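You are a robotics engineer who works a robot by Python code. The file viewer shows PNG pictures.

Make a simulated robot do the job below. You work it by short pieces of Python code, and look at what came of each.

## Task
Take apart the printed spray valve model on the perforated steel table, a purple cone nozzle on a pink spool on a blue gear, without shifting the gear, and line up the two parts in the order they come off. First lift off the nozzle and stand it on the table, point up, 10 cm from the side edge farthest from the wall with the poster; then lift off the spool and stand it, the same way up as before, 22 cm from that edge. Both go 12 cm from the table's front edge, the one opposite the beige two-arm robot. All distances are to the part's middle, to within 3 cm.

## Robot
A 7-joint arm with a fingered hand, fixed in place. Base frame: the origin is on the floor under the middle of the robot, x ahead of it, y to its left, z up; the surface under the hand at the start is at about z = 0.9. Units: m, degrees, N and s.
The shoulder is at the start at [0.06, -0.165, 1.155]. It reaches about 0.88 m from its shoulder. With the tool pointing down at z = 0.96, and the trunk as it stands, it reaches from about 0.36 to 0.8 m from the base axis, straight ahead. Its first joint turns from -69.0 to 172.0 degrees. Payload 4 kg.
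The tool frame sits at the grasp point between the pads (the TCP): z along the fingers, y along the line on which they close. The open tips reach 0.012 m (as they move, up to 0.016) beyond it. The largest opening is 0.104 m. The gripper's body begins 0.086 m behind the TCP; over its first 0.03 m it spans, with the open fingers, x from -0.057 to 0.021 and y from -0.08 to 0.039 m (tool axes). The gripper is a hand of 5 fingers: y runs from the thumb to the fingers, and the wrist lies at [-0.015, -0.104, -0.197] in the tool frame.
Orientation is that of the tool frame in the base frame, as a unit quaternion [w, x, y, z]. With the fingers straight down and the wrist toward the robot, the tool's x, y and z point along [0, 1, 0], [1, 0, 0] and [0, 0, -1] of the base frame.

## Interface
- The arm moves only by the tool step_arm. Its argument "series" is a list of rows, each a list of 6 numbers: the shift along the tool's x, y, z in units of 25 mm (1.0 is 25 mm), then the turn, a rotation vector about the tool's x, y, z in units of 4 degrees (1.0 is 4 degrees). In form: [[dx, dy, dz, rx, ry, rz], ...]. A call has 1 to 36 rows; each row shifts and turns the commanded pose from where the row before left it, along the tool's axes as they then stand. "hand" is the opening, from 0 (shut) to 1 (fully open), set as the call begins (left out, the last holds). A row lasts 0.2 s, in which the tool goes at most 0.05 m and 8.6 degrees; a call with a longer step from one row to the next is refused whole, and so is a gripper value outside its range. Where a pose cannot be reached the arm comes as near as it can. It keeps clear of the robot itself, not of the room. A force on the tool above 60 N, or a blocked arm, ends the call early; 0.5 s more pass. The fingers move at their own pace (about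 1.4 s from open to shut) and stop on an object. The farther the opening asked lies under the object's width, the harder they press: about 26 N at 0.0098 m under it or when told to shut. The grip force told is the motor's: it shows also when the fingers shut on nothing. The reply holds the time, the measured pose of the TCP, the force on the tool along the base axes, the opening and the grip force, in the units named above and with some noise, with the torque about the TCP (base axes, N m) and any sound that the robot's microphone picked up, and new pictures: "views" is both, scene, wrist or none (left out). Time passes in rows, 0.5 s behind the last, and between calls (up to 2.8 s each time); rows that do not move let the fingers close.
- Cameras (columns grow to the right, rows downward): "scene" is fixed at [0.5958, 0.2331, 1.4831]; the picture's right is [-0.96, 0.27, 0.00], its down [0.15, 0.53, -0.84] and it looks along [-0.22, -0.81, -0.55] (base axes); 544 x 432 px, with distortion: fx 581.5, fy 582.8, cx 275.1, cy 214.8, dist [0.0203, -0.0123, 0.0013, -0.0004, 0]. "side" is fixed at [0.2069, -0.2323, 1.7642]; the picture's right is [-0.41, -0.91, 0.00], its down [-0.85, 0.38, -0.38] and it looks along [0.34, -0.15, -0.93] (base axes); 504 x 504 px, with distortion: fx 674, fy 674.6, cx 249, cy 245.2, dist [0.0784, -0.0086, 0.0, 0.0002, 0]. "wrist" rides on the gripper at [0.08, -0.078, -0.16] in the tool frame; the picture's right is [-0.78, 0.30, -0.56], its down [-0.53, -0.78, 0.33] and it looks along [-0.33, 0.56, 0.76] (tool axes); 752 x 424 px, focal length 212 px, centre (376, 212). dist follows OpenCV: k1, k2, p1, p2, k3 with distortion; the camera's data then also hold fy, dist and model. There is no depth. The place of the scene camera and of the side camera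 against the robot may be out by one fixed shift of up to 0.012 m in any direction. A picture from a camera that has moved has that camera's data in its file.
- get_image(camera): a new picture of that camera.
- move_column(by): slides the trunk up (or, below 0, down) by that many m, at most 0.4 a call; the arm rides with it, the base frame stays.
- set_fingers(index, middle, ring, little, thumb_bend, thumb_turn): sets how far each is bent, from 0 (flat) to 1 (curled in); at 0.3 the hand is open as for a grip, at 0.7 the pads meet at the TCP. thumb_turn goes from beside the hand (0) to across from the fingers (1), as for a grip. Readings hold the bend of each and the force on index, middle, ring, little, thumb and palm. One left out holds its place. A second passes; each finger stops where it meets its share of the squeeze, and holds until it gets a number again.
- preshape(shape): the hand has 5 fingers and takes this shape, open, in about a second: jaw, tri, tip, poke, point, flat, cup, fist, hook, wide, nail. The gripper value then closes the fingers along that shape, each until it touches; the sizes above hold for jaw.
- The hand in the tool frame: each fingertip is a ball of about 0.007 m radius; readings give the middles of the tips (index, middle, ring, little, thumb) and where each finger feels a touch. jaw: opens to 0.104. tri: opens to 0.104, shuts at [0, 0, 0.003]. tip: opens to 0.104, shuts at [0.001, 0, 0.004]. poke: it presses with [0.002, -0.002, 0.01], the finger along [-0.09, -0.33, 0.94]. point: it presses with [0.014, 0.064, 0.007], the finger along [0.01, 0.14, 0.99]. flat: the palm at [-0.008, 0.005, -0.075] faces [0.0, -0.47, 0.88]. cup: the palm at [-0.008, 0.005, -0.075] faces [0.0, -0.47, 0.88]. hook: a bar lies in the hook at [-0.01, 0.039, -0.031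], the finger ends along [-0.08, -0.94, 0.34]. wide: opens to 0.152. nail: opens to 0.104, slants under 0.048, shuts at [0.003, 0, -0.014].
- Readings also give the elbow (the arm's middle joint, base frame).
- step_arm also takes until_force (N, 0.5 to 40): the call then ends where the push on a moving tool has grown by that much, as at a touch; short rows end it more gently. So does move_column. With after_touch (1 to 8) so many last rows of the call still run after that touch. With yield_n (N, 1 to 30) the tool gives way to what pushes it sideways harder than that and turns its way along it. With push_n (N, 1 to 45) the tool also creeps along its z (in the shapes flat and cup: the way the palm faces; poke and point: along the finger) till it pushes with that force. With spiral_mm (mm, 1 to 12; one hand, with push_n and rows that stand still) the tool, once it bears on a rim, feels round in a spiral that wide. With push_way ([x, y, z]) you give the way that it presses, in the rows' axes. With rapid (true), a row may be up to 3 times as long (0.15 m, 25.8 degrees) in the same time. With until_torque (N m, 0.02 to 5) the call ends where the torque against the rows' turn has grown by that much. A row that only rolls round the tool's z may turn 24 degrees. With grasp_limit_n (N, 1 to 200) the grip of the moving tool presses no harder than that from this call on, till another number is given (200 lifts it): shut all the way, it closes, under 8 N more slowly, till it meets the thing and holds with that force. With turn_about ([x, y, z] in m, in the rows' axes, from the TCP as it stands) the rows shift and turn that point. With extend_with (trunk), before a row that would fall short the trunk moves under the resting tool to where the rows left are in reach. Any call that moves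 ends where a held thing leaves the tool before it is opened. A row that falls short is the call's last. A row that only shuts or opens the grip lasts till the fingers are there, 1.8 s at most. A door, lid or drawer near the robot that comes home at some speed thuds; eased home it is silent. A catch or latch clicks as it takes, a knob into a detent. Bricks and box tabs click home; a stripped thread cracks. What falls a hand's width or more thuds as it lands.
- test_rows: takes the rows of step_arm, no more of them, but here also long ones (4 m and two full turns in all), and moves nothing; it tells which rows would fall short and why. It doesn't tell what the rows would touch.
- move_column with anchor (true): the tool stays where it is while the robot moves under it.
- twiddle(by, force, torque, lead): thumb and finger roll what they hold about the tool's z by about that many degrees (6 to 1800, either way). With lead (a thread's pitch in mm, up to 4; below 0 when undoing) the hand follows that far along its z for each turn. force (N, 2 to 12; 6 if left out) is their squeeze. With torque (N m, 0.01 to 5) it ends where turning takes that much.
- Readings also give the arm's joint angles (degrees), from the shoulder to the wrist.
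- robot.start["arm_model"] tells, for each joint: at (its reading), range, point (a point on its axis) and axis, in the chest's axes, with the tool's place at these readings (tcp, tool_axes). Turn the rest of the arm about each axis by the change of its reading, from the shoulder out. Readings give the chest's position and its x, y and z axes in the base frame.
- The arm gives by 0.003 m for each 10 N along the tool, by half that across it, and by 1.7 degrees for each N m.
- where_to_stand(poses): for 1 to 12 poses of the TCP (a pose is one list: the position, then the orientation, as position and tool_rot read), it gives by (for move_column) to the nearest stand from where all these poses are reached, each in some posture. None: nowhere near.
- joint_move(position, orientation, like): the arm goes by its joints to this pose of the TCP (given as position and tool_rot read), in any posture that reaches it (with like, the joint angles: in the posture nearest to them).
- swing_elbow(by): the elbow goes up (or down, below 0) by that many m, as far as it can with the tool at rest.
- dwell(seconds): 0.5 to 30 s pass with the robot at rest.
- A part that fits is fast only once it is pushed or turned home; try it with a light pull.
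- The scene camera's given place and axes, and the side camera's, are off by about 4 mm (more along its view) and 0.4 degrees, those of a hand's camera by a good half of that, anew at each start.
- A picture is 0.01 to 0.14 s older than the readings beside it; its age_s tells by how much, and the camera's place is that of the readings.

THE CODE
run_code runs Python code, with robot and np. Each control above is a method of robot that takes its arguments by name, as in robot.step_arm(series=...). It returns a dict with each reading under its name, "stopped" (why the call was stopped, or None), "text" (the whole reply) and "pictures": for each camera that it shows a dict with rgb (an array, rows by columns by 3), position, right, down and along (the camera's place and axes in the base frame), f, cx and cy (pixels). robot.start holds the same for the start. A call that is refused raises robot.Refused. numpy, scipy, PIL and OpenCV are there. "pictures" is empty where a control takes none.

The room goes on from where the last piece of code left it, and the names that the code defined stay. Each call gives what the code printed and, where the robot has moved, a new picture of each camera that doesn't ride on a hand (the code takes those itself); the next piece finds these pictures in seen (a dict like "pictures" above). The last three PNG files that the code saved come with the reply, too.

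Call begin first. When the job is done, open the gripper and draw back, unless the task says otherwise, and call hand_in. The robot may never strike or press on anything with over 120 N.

Request:
begin()

```text
The code runs in /workdir/runs/start0.
t: 0.0
position: [0.4685, -0.2296, 1.1059]
tool_rot: [0.0, 0.707, 0.707, -0.001]
ft_force: [0.0, 0.0, 0.1]
moment: [0.01, 0.0, 0.01]
gripper_width: 0.1035
grasp_force: 0.2
shape: jaw
bend: [0.3, 0.3, 0.3, 0.3, 0.3, 0.97]
finger forces: [0.0, 0.0, 0.0, 0.0, 0.0, 0.1]
fingertips: [[0.0056, 0.0582, 0.0033], [-0.0108, 0.0589, 0.0044], [-0.029, 0.0595, -0.0002], [-0.0434, 0.0567, -0.0188], [0.0002, -0.0597, 0.0027]]
joint angles: [69.2, 60.7, -33.4, 124.0, -109.6, 105.3, -132.6]
elbow: [0.2292, -0.4569, 1.1069]
trunk travel left (down, up): [-0.65, 0.26]
chest position: [0.0019, -0.0035, 1.1553]
chest axes: [[1.0, -0.0002, -0.002], [0.0002, 1.0, 0.0032], [0.002, -0.0032, 1.0]]
at 0 s; pictures: scene, side
```

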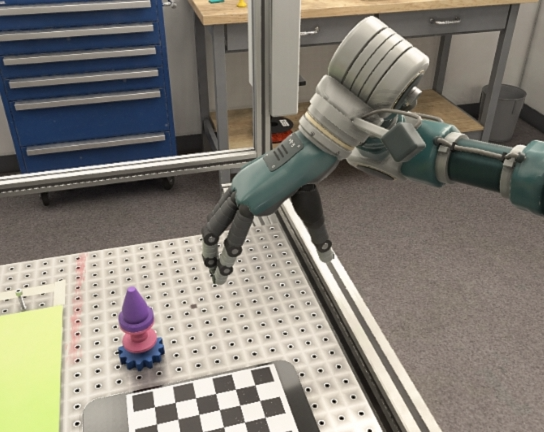

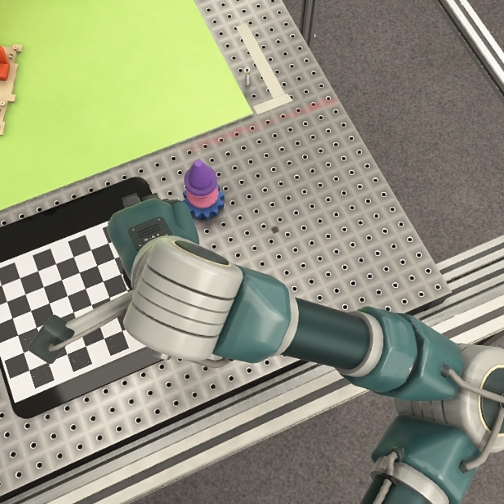

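```python
from PIL import Image
import cv2, os
print(robot.start.keys())
print(robot.start['arm_model'])
for k,p in robot.start['pictures'].items():
    print(k,{a:b for a,b in p.items() if a!='rgb'})
r=robot.get_image(camera='wrist')
print(r['text'])
def save(p,name,s=2,crop=None):
    im=p['rgb'] if isinstance(p,dict) else p
    if crop: im=im[crop[1]:crop[3],crop[0]:crop[2]]
    Image.fromarray(np.asarray(im).astype(np.uint8)).resize((im.shape[1]*s,im.shape[0]*s),Image.LANCZOS).save(name)
save(r['pictures']['wrist'],'w.png')
save(robot.start['pictures']['scene'],'sc.png')
save(robot.start['pictures']['side'],'si.png')
print({a:b for a,b in r['pictures']['wrist'].items() if a!='rgb'})
```

```text
dict_keys(['stopped', 'text', 't', 'position', 'tool_rot', 'ft_force', 'moment', 'gripper_width', 'grasp_force', 'shape', 'bend', 'finger forces', 'fingertips', 'joint angles', 'elbow', 'trunk travel left (down, up)', 'chest position', 'chest axes', 'pictures', 'arm_model'])
{'at': [69.22, 60.68, -33.43, 123.99, -109.64, 105.33, -132.65], 'range': [[-66.0, 170.0], [-23.0, 147.0], [-147.0, 147.0], [2.0, 144.0], [-164.0, 164.0], [-115.0, 115.0], [-172.0, 172.0]], 'point': [[0.0577, -0.0912, 0.0003], [0.0577, -0.1612, 0.0005], [0.1044, -0.2502, -0.0168], [0.2284, -0.4524, -0.045], [0.2812, -0.3909, 0.0205], [0.3597, -0.2357, 0.1513], [0.393, -0.236, 0.1075]], 'axis': [[0.0, -1.0, 0.0032], [-0.3529, -0.003, -0.9357], [0.4582, -0.8725, -0.17], [-0.4864, -0.4061, 0.7736], [0.3608, 0.7131, 0.6011], [-0.586, 0.6748, -0.4487], [0.6044, -0.0049, -0.7966]], 'slides': [False, False, False, False, False, False, False], 'tcp': [0.4648, -0.2219, -0.0457], 'tool_axes': [[0.0, 1.0, -0.0061], [1.0, 0.0, 0.0033], [0.0033, -0.0061, -1.0]]}
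scene {'position': array([0.5958, 0.2331, 1.4831]), 'right': array([-0.9637,  0.267 ,  0.    ]), 'down': array([ 0.1466,  0.5291, -0.8358]), 'along': array([-0.2232, -0.8055, -0.549 ]), 'f': 581.5, 'cx': 275.1, 'cy': 214.8, 'fy': 582.8, 'dist': array([ 0.0203, -0.0123,  0.0013, -0.0004,  0.    ]), 'model': 'radial', 'age_s': 0.09}
wrist {'position': array([ 0.3929, -0.1484,  1.2665]), 'right': array([ 0.2952, -0.7773,  0.5557]), 'down': array([-0.7767, -0.5339, -0.3343]), 'along': array([ 0.5566, -0.3328, -0.7613]), 'f': 212.3, 'cx': 376.0, 'cy': 212.0, 'age_s': 0.103}
side {'position': array([ 0.2069, -0.2323,  1.7642]), 'right': array([-0.406 , -0.9139,  0.    ]), 'down': array([-0.8463,  0.376 , -0.3774]), 'along': array([ 0.3449, -0.1532, -0.9261]), 'f': 674.0, 'cx': 249.0, 'cy': 245.2, 'fy': 674.6, 'dist': array([ 0.0784, -0.0086,  0.    ,  0.0002,  0.    ]), 'model': 'radial', 'age_s': 0.095}
taken
{'position': array([ 0.3929, -0.1484,  1.2665]), 'right': array([ 0.2952, -0.7773,  0.5557]), 'down': array([-0.7767, -0.5339, -0.3343]), 'along': array([ 0.5566, -0.3328, -0.7613]), 'f': 212.3, 'cx': 376.0, 'cy': 212.0, 'age_s': 0.103}
at 0 s; pictures: w.png, sc.png, si.png
```

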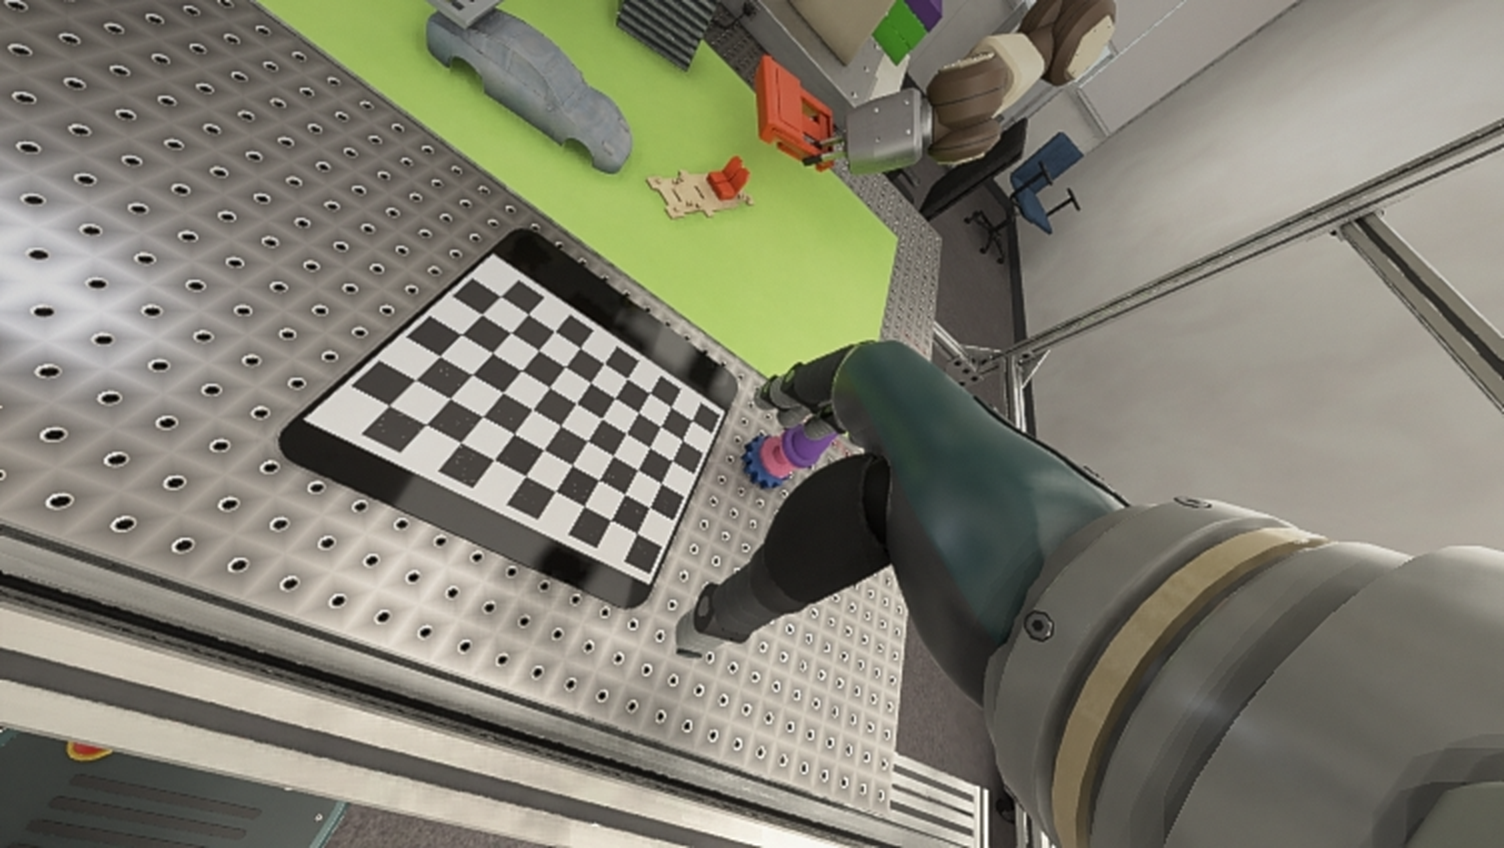

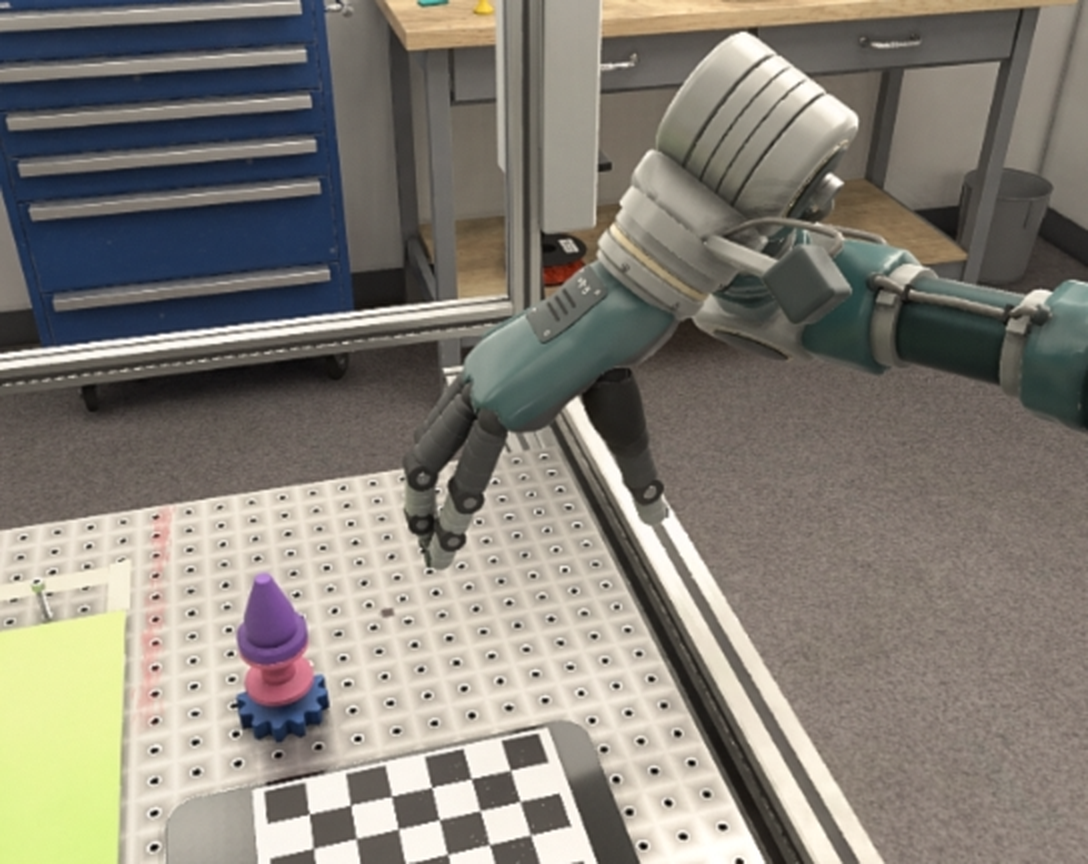

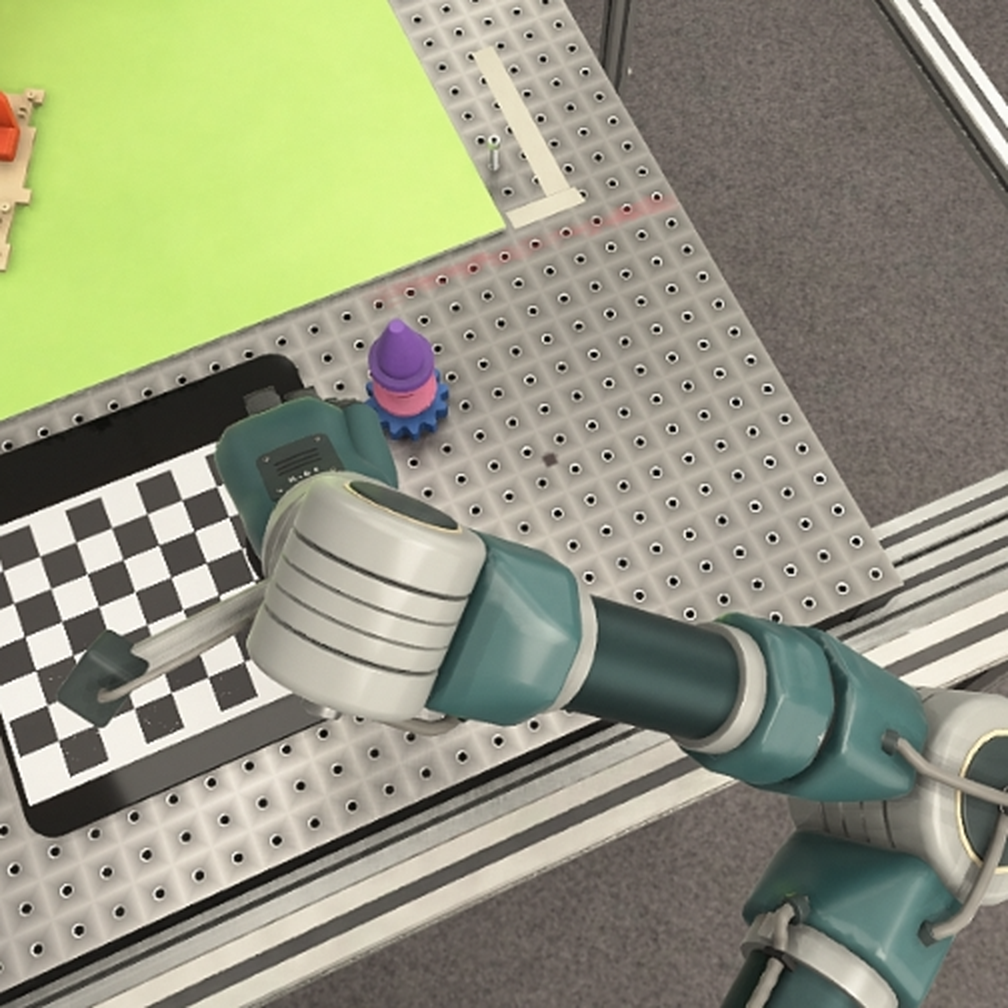

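```python
from scipy.spatial.transform import Rotation as Rot
def ray(p,u,v):
    K=np.array([[p['f'],0,p['cx']],[0,p.get('fy',p['f']),p['cy']],[0,0,1.]])
    d=np.array(p.get('dist',np.zeros(5)),float)
    n=cv2.undistortPoints(np.array([[[u,v]]],float),K,d)[0,0]
    w=n[0]*np.array(p['right'])+n[1]*np.array(p['down'])+np.array(p['along'])
    return np.array(p['position']),w/np.linalg.norm(w)
def onz(p,u,v,z):
    o,d=ray(p,u,v); return o+d*(z-o[2])/d[2]
def proj(p,X):
    X=np.atleast_2d(X)-p['position']
    c=np.stack([X@p['right'],X@p['down'],X@p['along']],1)
    K=np.array([[p['f'],0,p['cx']],[0,p.get('fy',p['f']),p['cy']],[0,0,1.]])
    d=np.array(p.get('dist',np.zeros(5)),float)
    return cv2.projectPoints(c,np.zeros(3),np.zeros(3),K,d)[0][:,0]
def tri(*obs):
    A=np.zeros((3,3));b=np.zeros(3);rs=[]
    for p,u,v in obs:
        o,d=ray(p,u,v);M=np.eye(3)-np.outer(d,d);A+=M;b+=M@o;rs.append((o,M))
    X=np.linalg.solve(A,b)
    return X,[round(float(np.linalg.norm(M@(X-o))),4) for o,M in rs]
S0=robot.start['pictures']['scene'];D0=robot.start['pictures']['side'];W0=r['pictures']['wrist']
np.set_printoptions(precision=4,suppress=True)
print('tip',tri((S0,131,288.5),(D0,198.3,162)))
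print('dark mark',tri((S0,193.5,306),(D0,274.7,229.8)))
for z in (0.9,):
  print('corner',onz(D0,452,292,z),onz(S0,272,211,z),onz(W0,445,408,z))
  print('right edge',onz(D0,281,0,z),onz(D0,338,101,z),onz(S0,0,264,z))
  print('front edge',onz(D0,0,492,z),onz(D0,250,383,z),onz(S0,378,431,z),onz(W0,0,262,z))
save(S0,'sc.png',8,(100,275,180,380));save(D0,'si.png',8,(165,145,245,235))
```

```text
tip (array([ 0.6187, -0.3449,  1.0119]), [0.0016, 0.0016])
dark mark (array([ 0.538 , -0.4189,  0.8986]), [0.0022, 0.0022])
corner [ 0.3569 -0.5958  0.9   ] [ 0.3608 -0.6362  0.9   ] [ 0.3663 -0.5928  0.9   ]
right edge [ 0.8962 -0.5947  0.9   ] [ 0.6887 -0.5932  0.9   ] [ 0.8245 -0.6024  0.9   ]
front edge [0.3603 0.0224 0.9   ] [ 0.3551 -0.2995  0.9   ] [ 0.3653 -0.1497  0.9   ] [0.3629 0.0361 0.9   ]
at 0 s; pictures: sc.png, si.png
```

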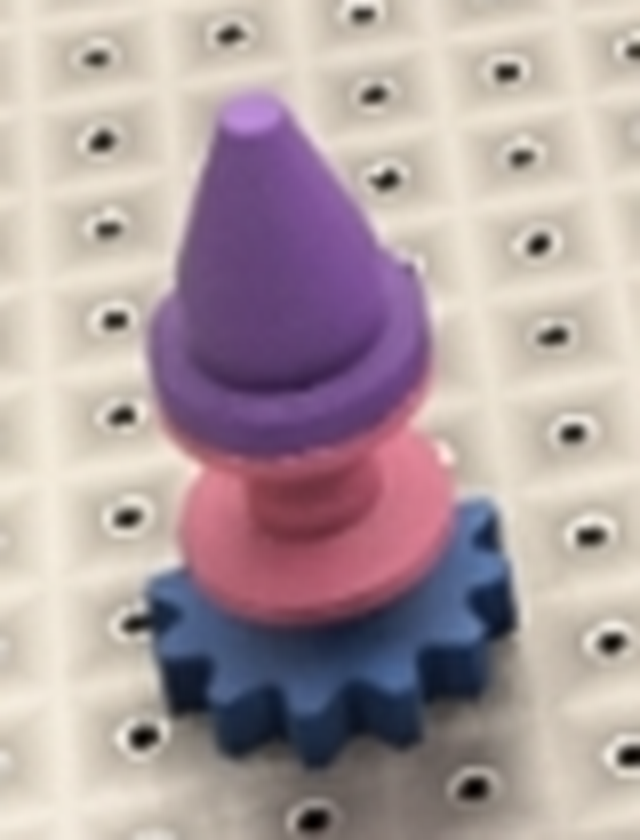

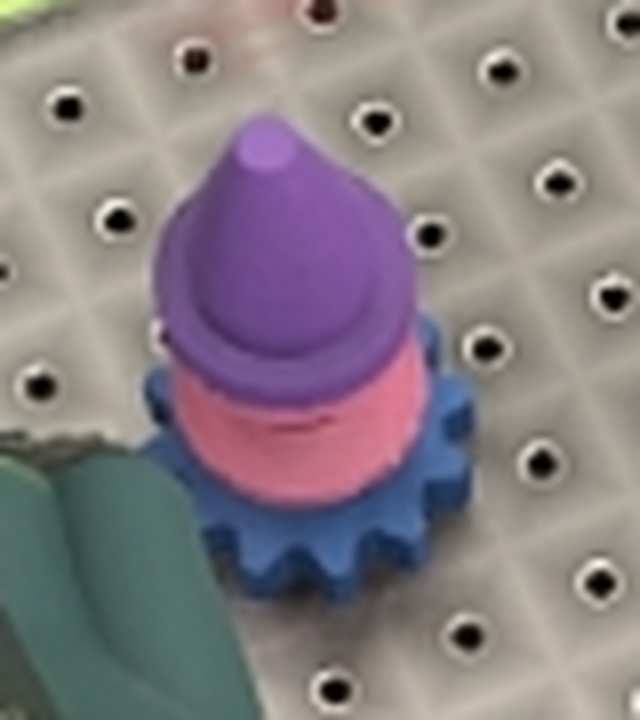

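```python
st={'r':robot.start}
def q2R(q): return Rot.from_quat([q[1],q[2],q[3],q[0]]).as_matrix()
def R2q(R):
    q=Rot.from_matrix(R).as_quat(); return [float(q[3]),float(q[0]),float(q[1]),float(q[2])]
def pose(): return np.array(st['r']['position'],float),q2R(st['r']['tool_rot'])
Rdown=np.array([[0,1,0],[1,0,0],[0,0,-1.]]).T
def rx(a): return Rot.from_euler('x',a,degrees=True).as_matrix()
def ry(a): return Rot.from_euler('y',a,degrees=True).as_matrix()
def rz(a): return Rot.from_euler('z',a,degrees=True).as_matrix()
def mkrows(p1,R1=None,step=0.02,ang=5,p0=None,R0=None):
    if p0 is None: p0,R0=pose()
    if R1 is None: R1=R0
    p1=np.array(p1,float)
    rv=Rot.from_matrix(R0.T@R1).as_rotvec()
    n=int(max(1,np.ceil(np.linalg.norm(p1-p0)/step),np.ceil(np.degrees(np.linalg.norm(rv))/ang)))
    rows=[];R=R0.copy()
    for i in range(n):
        d=R.T@((p1-p0)/n)
        rows.append([float(x) for x in list(d/0.025)+list(np.degrees(rv/n)/4)])
        R=R@Rot.from_rotvec(rv/n).as_matrix()
    return rows
def show(r):
    print({k:r.get(k) for k in ['stopped','t','position','tool_rot','ft_force','moment','gripper_width','grasp_force','finger forces','joint angles','elbow']})
def go(p1,R1=None,step=0.02,ang=5,quiet=False,**kw):
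    rows=mkrows(p1,R1,step,ang)
    for i in range(0,len(rows),36):
        r=robot.step_arm(series=rows[i:i+36],**kw); st['r']=r
        if r['stopped']: break
    if not quiet: show(r)
    return r
def wr(name=None,s=2):
    p=robot.get_image(camera='wrist')['pictures']['wrist']
    if name: save(p,name,s)
    return p
for yaw,pit in [(45,45),(60,50),(30,50),(70,40)]:
    R=rz(yaw)@ry(-pit)@Rdown
    print(yaw,pit,R@np.array([-0.33,0.56,0.76]))
    print(robot.test_rows(series=mkrows([0.52,-0.12,1.2],R))['text'])
```

```text
45 45 [ 0.8933  0.4267 -0.1414]
every row is in reach
fingertips at the last pose, as now bent (base frame): [[0.546, -0.084, 1.24], [0.559, -0.095, 1.24], [0.569, -0.109, 1.243], [0.569, -0.13, 1.255], [0.491, -0.147, 1.158]]
60 50 [ 0.7569  0.6509 -0.0595]
would fall short: row 12, 13, 14, 15, 16 (row 12: joint 7 at its end (1 is at the shoulder); short by 0.007 m and 3.0 degrees; another posture of the arm reaches the last pose; with extend_with the robot looks for a place from which the rows are in reach)
fingertips at the last pose, as now bent (base frame): [[0.534, -0.081, 1.244], [0.549, -0.088, 1.244], [0.563, -0.099, 1.246], [0.568, -0.121, 1.257], [0.501, -0.15, 1.155]]
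30 50 [ 0.9809  0.1853 -0.0595]
every row is in reach
fingertips at the last pose, as now bent (base frame): [[0.551, -0.093, 1.244], [0.56, -0.107, 1.244], [0.566, -0.124, 1.246], [0.56, -0.144, 1.257], [0.488, -0.136, 1.154]]
70 40 [ 0.6239  0.7493 -0.2222]
would fall short: row 11, 12, 13, 14, 15, 16 (row 11: joint 7 at its end (1 is at the shoulder); short by 0.012 m and 6.0 degrees; another posture of the arm reaches the last pose; with extend_with the robot looks for a place from which the rows are in reach)
fingertips at the last pose, as now bent (base frame): [[0.53, -0.073, 1.236], [0.546, -0.077, 1.236], [0.561, -0.085, 1.239], [0.571, -0.103, 1.253], [0.504, -0.159, 1.162]]
at 0 s; pictures: scene, side
```

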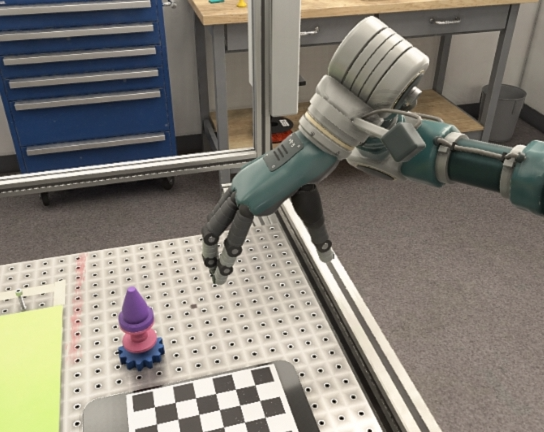

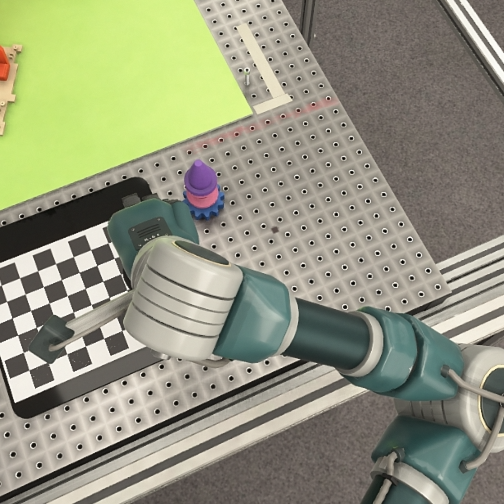

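```python
r=go([0.52,-0.12,1.2],rz(45)@ry(-45)@Rdown)
W1=wr('w.png')
```

```text
{'stopped': None, 't': 4.1, 'position': [0.5195, -0.1197, 1.2014], 'tool_rot': [0.148, 0.356, 0.851, 0.357], 'ft_force': [0.4, 0.0, 0.0], 'moment': [0.0, 0.03, 0.0], 'gripper_width': 0.1038, 'grasp_force': 0.0, 'finger forces': [0.0, 0.0, 0.0, 0.0, 0.1, 0.0], 'joint angles': [63.9, 70.4, -38.4, 122.6, -91.7, 35.2, -171.8], 'elbow': [0.1824, -0.4821, 1.1185]}
at 4 s; pictures: scene, side, w.png
```

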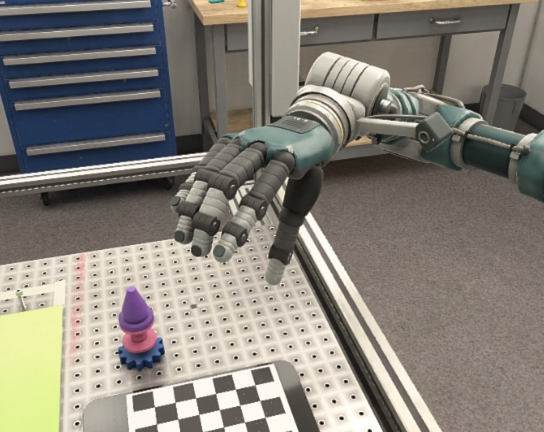

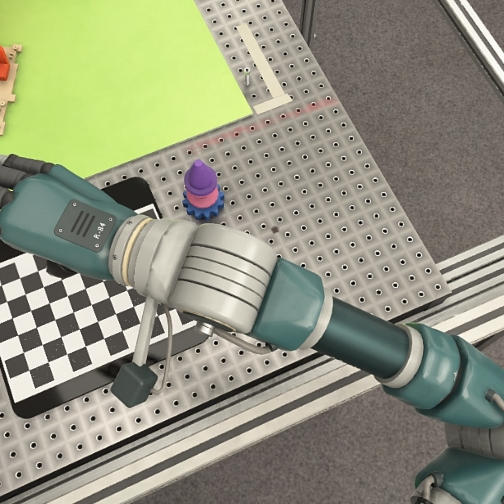

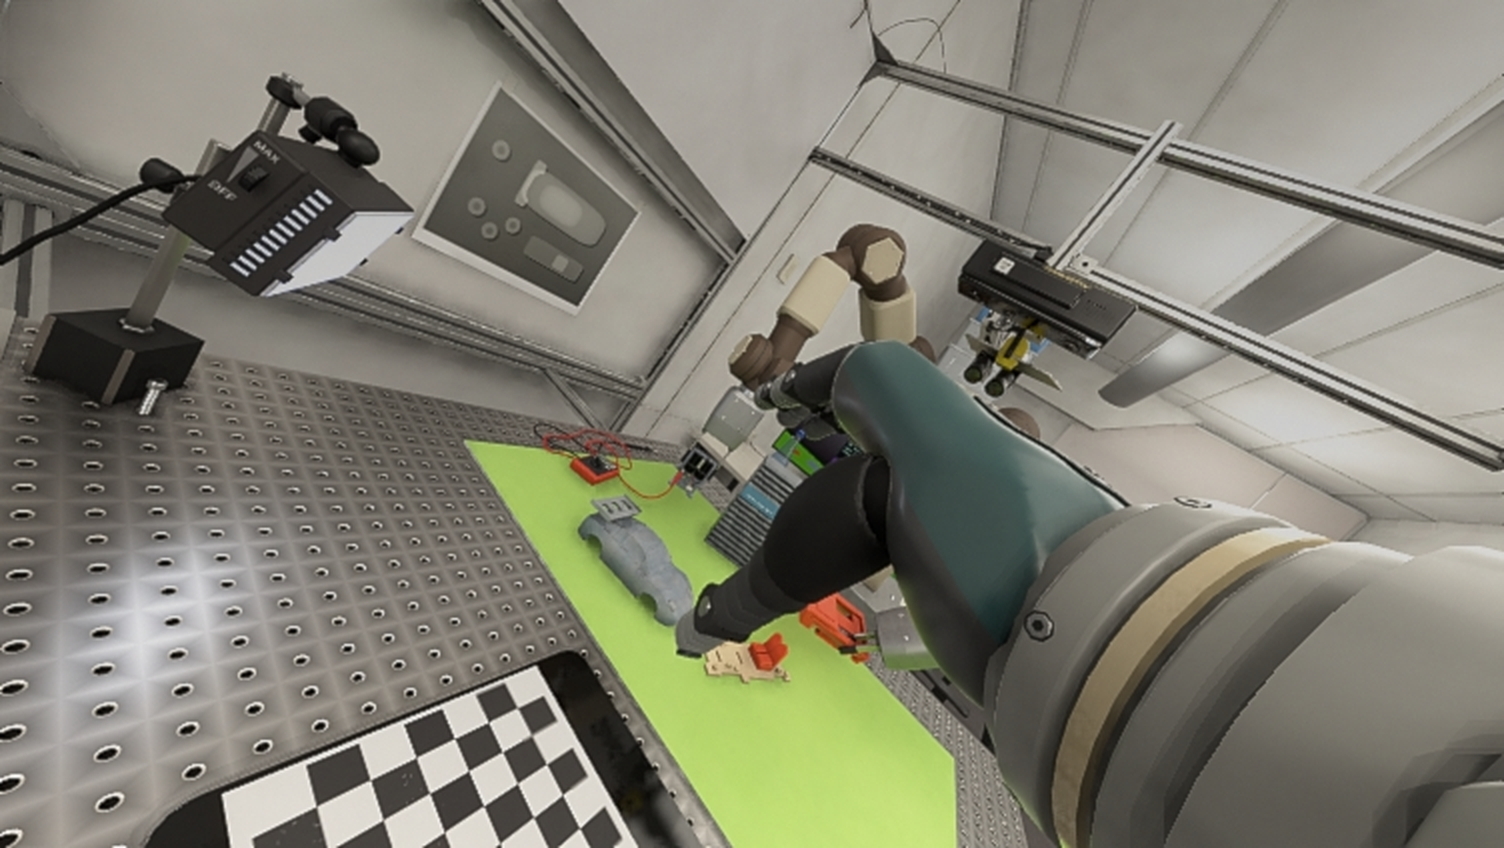

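```python
r=go([0.50,-0.30,1.12],ry(-20)@Rdown)
W2=wr('w.png')
r=robot.preshape(shape='tri'); st['r']=r; print(r['text'])
```

```text
{'stopped': None, 't': 7.2, 'position': [0.502, -0.2998, 1.1193], 'tool_rot': [0.124, 0.694, 0.699, 0.121], 'ft_force': [0.0, -0.5, 0.3], 'moment': [-0.02, -0.03, 0.02], 'gripper_width': 0.1038, 'grasp_force': 0.0, 'finger forces': [0.0, 0.0, 0.0, 0.1, 0.0, 0.0], 'joint angles': [66.6, 85.1, -42.5, 127.2, -115.2, 67.6, -136.1], 'elbow': [0.1045, -0.5057, 1.1593]}
t: 8.1
position: [0.5009, -0.2994, 1.1206]
tool_rot: [0.124, 0.694, 0.699, 0.121]
ft_force: [0.4, 0.0, -0.5]
moment: [-0.04, 0.02, -0.02]
gripper_width: 0.1022
grasp_force: 0.1
shape: tri
bend: [0.31, 0.3, 0.93, 0.93, 0.3, 0.97]
finger forces: [0.0, 0.1, 0.0, 0.1, 0.0, 0.0]
fingertips: [[0.0082, 0.0578, 0.0027], [-0.009, 0.0595, 0.0041], [-0.0248, -0.0068, -0.0532], [-0.0357, -0.0091, -0.0567], [0.0002, -0.0597, 0.0027]]
joint angles: [66.6, 85.2, -42.5, 127.3, -115.1, 67.6, -136.1]
elbow: [0.1045, -0.5034, 1.1576]
trunk travel left (down, up): [-0.655, 0.255]
chest position: [0.0009, -0.0044, 1.16]
chest axes: [[1.0, 0.0, -0.0013], [0.0, 1.0, 0.0037], [0.0013, -0.0037, 1.0]]
at 8 s; pictures: scene, side, w.png
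```

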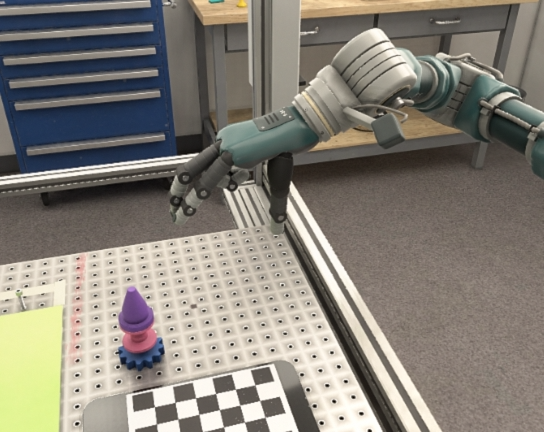

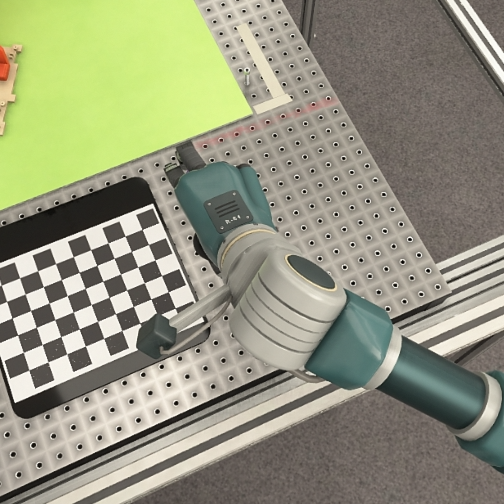

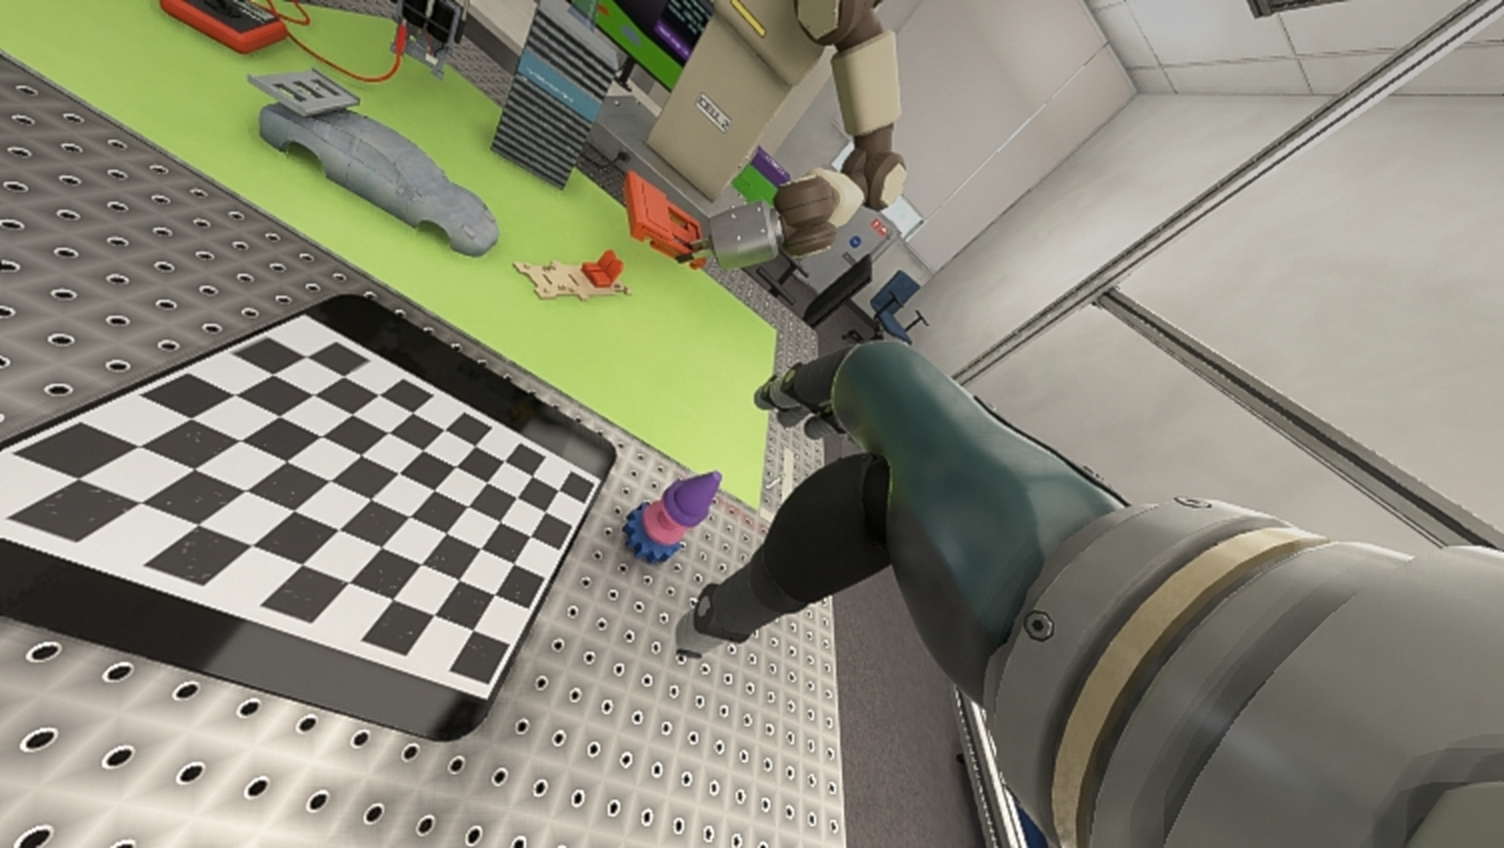

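```python
Z=[[0,0,0,0,0,0]]
for h in (0.7,0.55,0.42,0.3):
    r=robot.step_arm(series=Z*3,hand=h); st['r']=r
    print(h,r['gripper_width'],r['fingertips'],r['bend'])
r=robot.step_arm(series=Z*3,hand=0.7); st['r']=r
print(robot.test_rows(series=mkrows([0.64,-0.46,1.08],ry(-30)@Rdown))['text'])
r=go([0.64,-0.46,1.08],ry(-30)@Rdown)
W3=wr('w.png')
```

```text
0.7 0.0732 [[0.0091, 0.0426, 0.0053], [-0.0086, 0.044, 0.0039], [-0.0243, -0.0069, -0.0543], [-0.0362, -0.0079, -0.0619], [0.0001, -0.0435, 0.003]] [0.42, 0.42, 0.95, 0.96, 0.42, 0.99]
0.55 0.057 [[0.0089, 0.0355, 0.0041], [-0.0087, 0.036, 0.004], [-0.0247, -0.0066, -0.0563], [-0.0373, -0.0085, -0.061], [0.0002, -0.0361, 0.0028]] [0.48, 0.48, 0.95, 0.96, 0.48, 1.0]
0.42 0.0431 [[0.0082, 0.0271, 0.0037], [-0.0086, 0.0287, 0.0025], [-0.0253, -0.0066, -0.0547], [-0.0361, -0.0078, -0.0619], [0.0, -0.0285, 0.0033]] [0.53, 0.54, 0.95, 0.96, 0.53, 1.0]
0.3 0.0318 [[0.0086, 0.0229, 0.004], [-0.0087, 0.0234, 0.0033], [-0.0251, -0.0072, -0.0561], [-0.0368, -0.0077, -0.0621], [0.0001, -0.0231, 0.0029]] [0.58, 0.58, 0.95, 0.96, 0.58, 1.0]
every row is in reach
fingertips at the last pose, as now bent (base frame): [[0.679, -0.451, 1.098], [0.679, -0.469, 1.098], [0.605, -0.485, 1.125], [0.602, -0.497, 1.13], [0.602, -0.46, 1.055]]
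{'stopped': None, 't': 17.8, 'position': [0.6396, -0.4595, 1.0806], 'tool_rot': [0.183, 0.685, 0.681, 0.182], 'ft_force': [-0.3, 0.5, -0.7], 'moment': [0.02, -0.02, -0.04], 'gripper_width': 0.0711, 'grasp_force': 0.1, 'finger forces': [0.0, 0.1, 0.0, 0.1, 0.0, 0.1], 'joint angles': [59.2, 78.5, -46.2, 90.0, -109.6, 37.4, -165.9], 'elbow': [0.1362, -0.4982, 1.1292]}
at 18 s; pictures: scene, side, w.png
```

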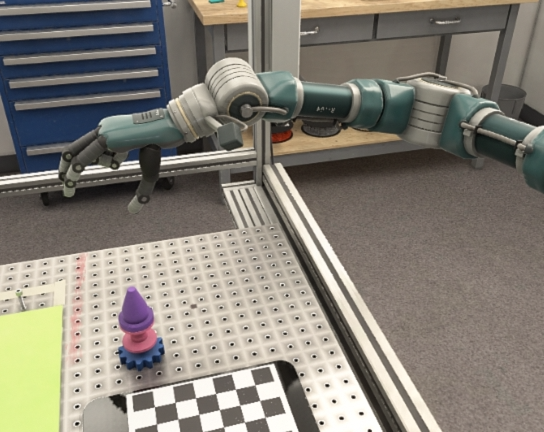

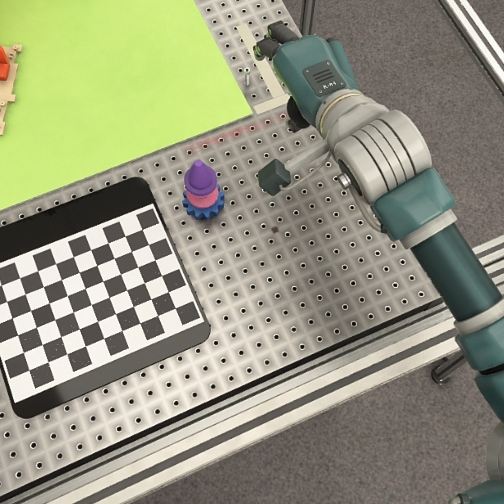

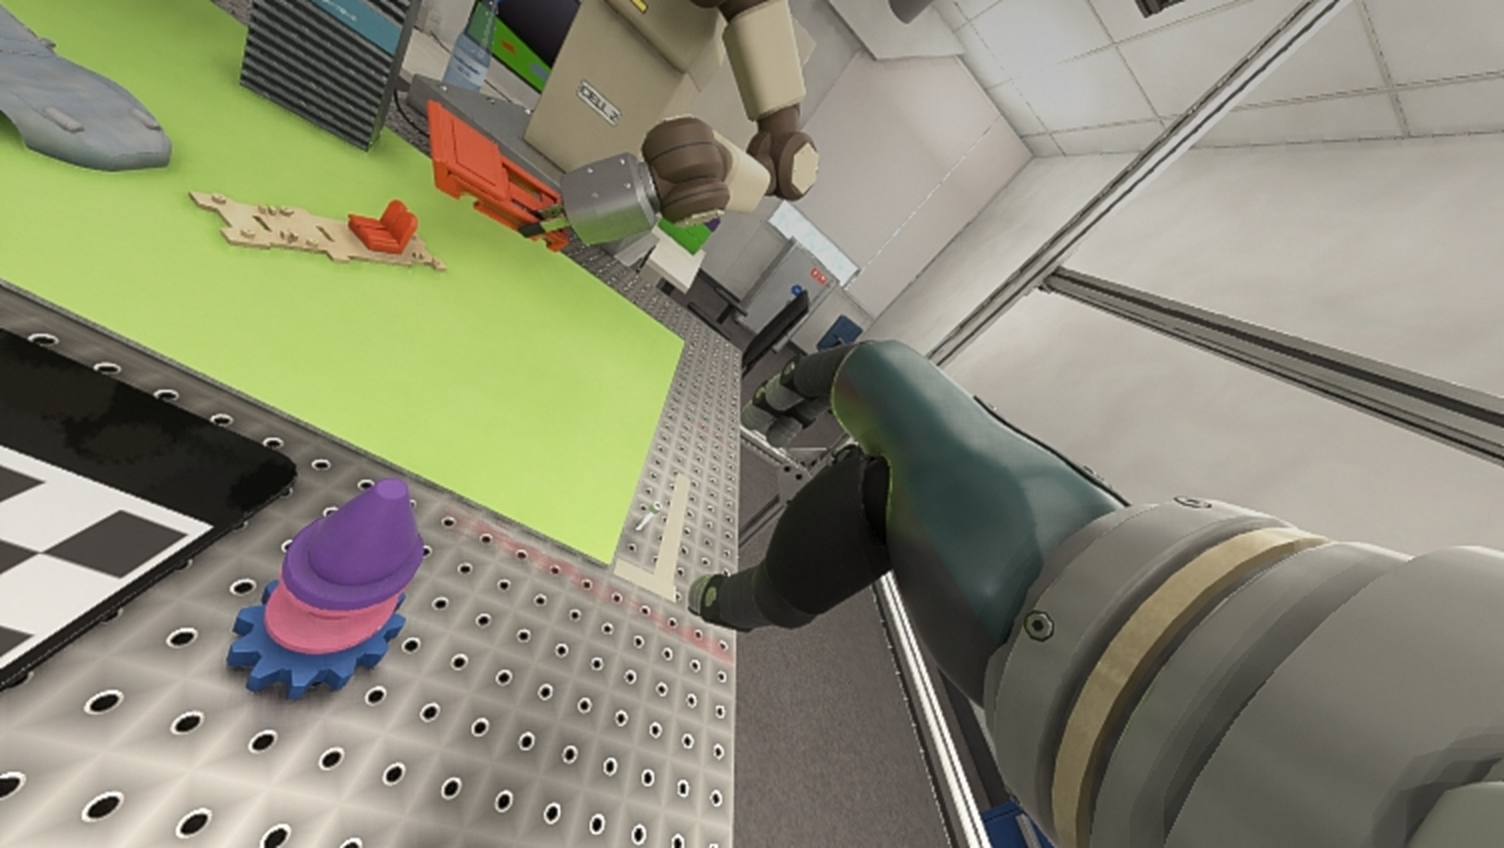

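```python
S1=seen['scene'];D1=seen['side']
R=ry(-35)@Rdown
print(robot.test_rows(series=mkrows([0.66,-0.46,0.96],R))['text'])
r=go([0.66,-0.46,0.98],R,until_force=8)
W4=wr('w.png')
```

```text
every row is in reach
fingertips at the last pose, as now bent (base frame): [[0.697, -0.452, 0.981], [0.697, -0.47, 0.981], [0.622, -0.486, 1.001], [0.618, -0.498, 1.006], [0.625, -0.461, 0.931]]
{'stopped': None, 't': 22.3, 'position': [0.6597, -0.4614, 0.9797], 'tool_rot': [0.209, 0.674, 0.676, 0.212], 'ft_force': [0.0, -0.2, 0.1], 'moment': [0.01, 0.0, 0.02], 'gripper_width': 0.0711, 'grasp_force': 0.1, 'finger forces': [0.0, 0.1, 0.0, 0.0, 0.0, 0.0], 'joint angles': [48.1, 76.1, -51.6, 86.0, -122.3, 16.3, -155.6], 'elbow': [0.1412, -0.4866, 1.1066]}
at 22 s; pictures: scene, side, w.png
```

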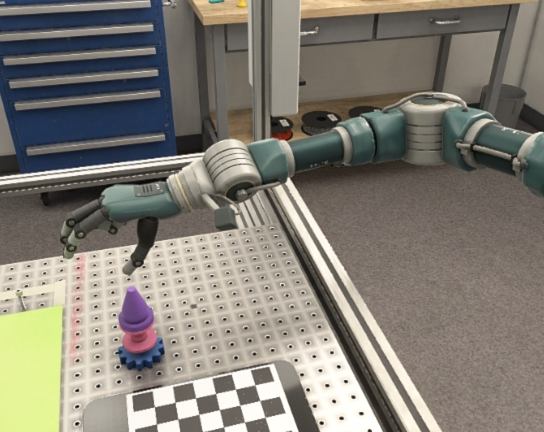

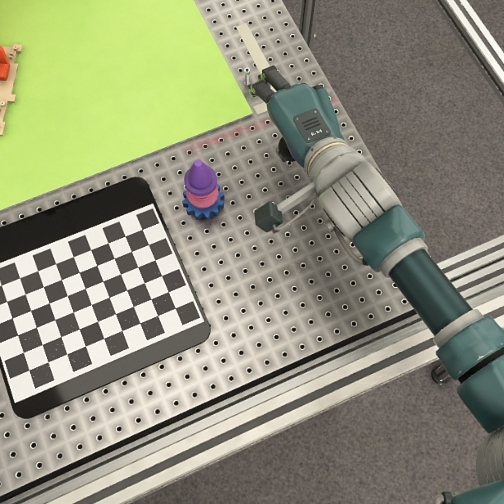

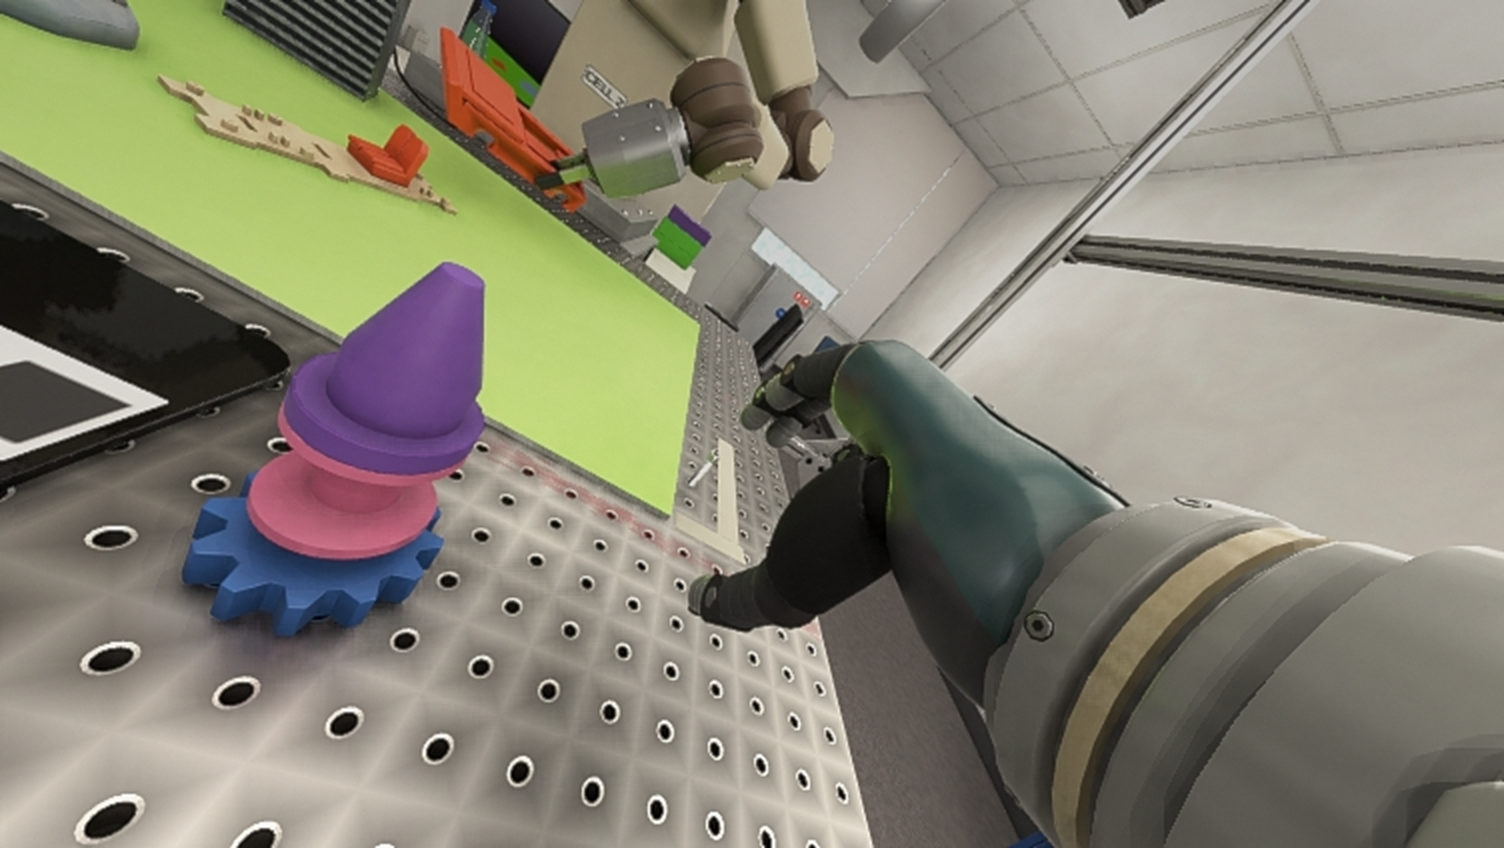

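```python
def h(u): return u/2-0.25
obs=[(W2,h(716),h(474)),(W3,h(393),h(489)),(W4,h(463),h(275))]
print(tri(*obs)); print(tri(*obs[1:])); print(tri(*obs,(S0,131,288.8),(D0,198,163)))
tipX,_=tri(*obs)
def rect(p,c,name=None,half=0.05,z0=0.87,z1=1.03,ppm=6):
    # picture on the vertical plane through c that faces the camera
    d=np.array(c[:2])-p['position'][:2]; d/=np.linalg.norm(d); e=np.array([d[1],-d[0]])
    us=np.arange(-half,half,0.001/ppm); zs=np.arange(z1,z0,-0.001/ppm)
    U,Zz=np.meshgrid(us,zs)
    X=np.stack([c[0]+U*e[0],c[1]+U*e[1],Zz],-1).reshape(-1,3)
    m=proj(p,X).reshape(*U.shape,2).astype(np.float32)
    im=cv2.remap(np.asarray(p['rgb']).astype(np.uint8),m[...,0],m[...,1],cv2.INTER_CUBIC)
    for z in np.arange(z0,z1,0.01):
        y=int((z1-z)*1000*ppm); cv2.line(im,(0,y),(20,y),(255,255,0),1); cv2.putText(im,'%.2f'%z,(22,y+4),0,0.4,(255,255,0),1)
    if name: Image.fromarray(im).save(name)
    return im
Image.fromarray(np.hstack([rect(W4,tipX),rect(S1,tipX),rect(W3,tipX)])).save('r.png')
print(W4['position'])
```

```text
(array([ 0.6277, -0.3382,  1.0125]), [0.0003, 0.0011, 0.0009])
(array([ 0.6271, -0.3385,  1.0131]), [0.0009, 0.0009])
(array([ 0.6199, -0.3398,  1.0166]), [0.005, 0.0039, 0.0005, 0.0002, 0.0066])
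[ 0.5059 -0.3805  1.0662]
at 22 s; pictures: r.png
```

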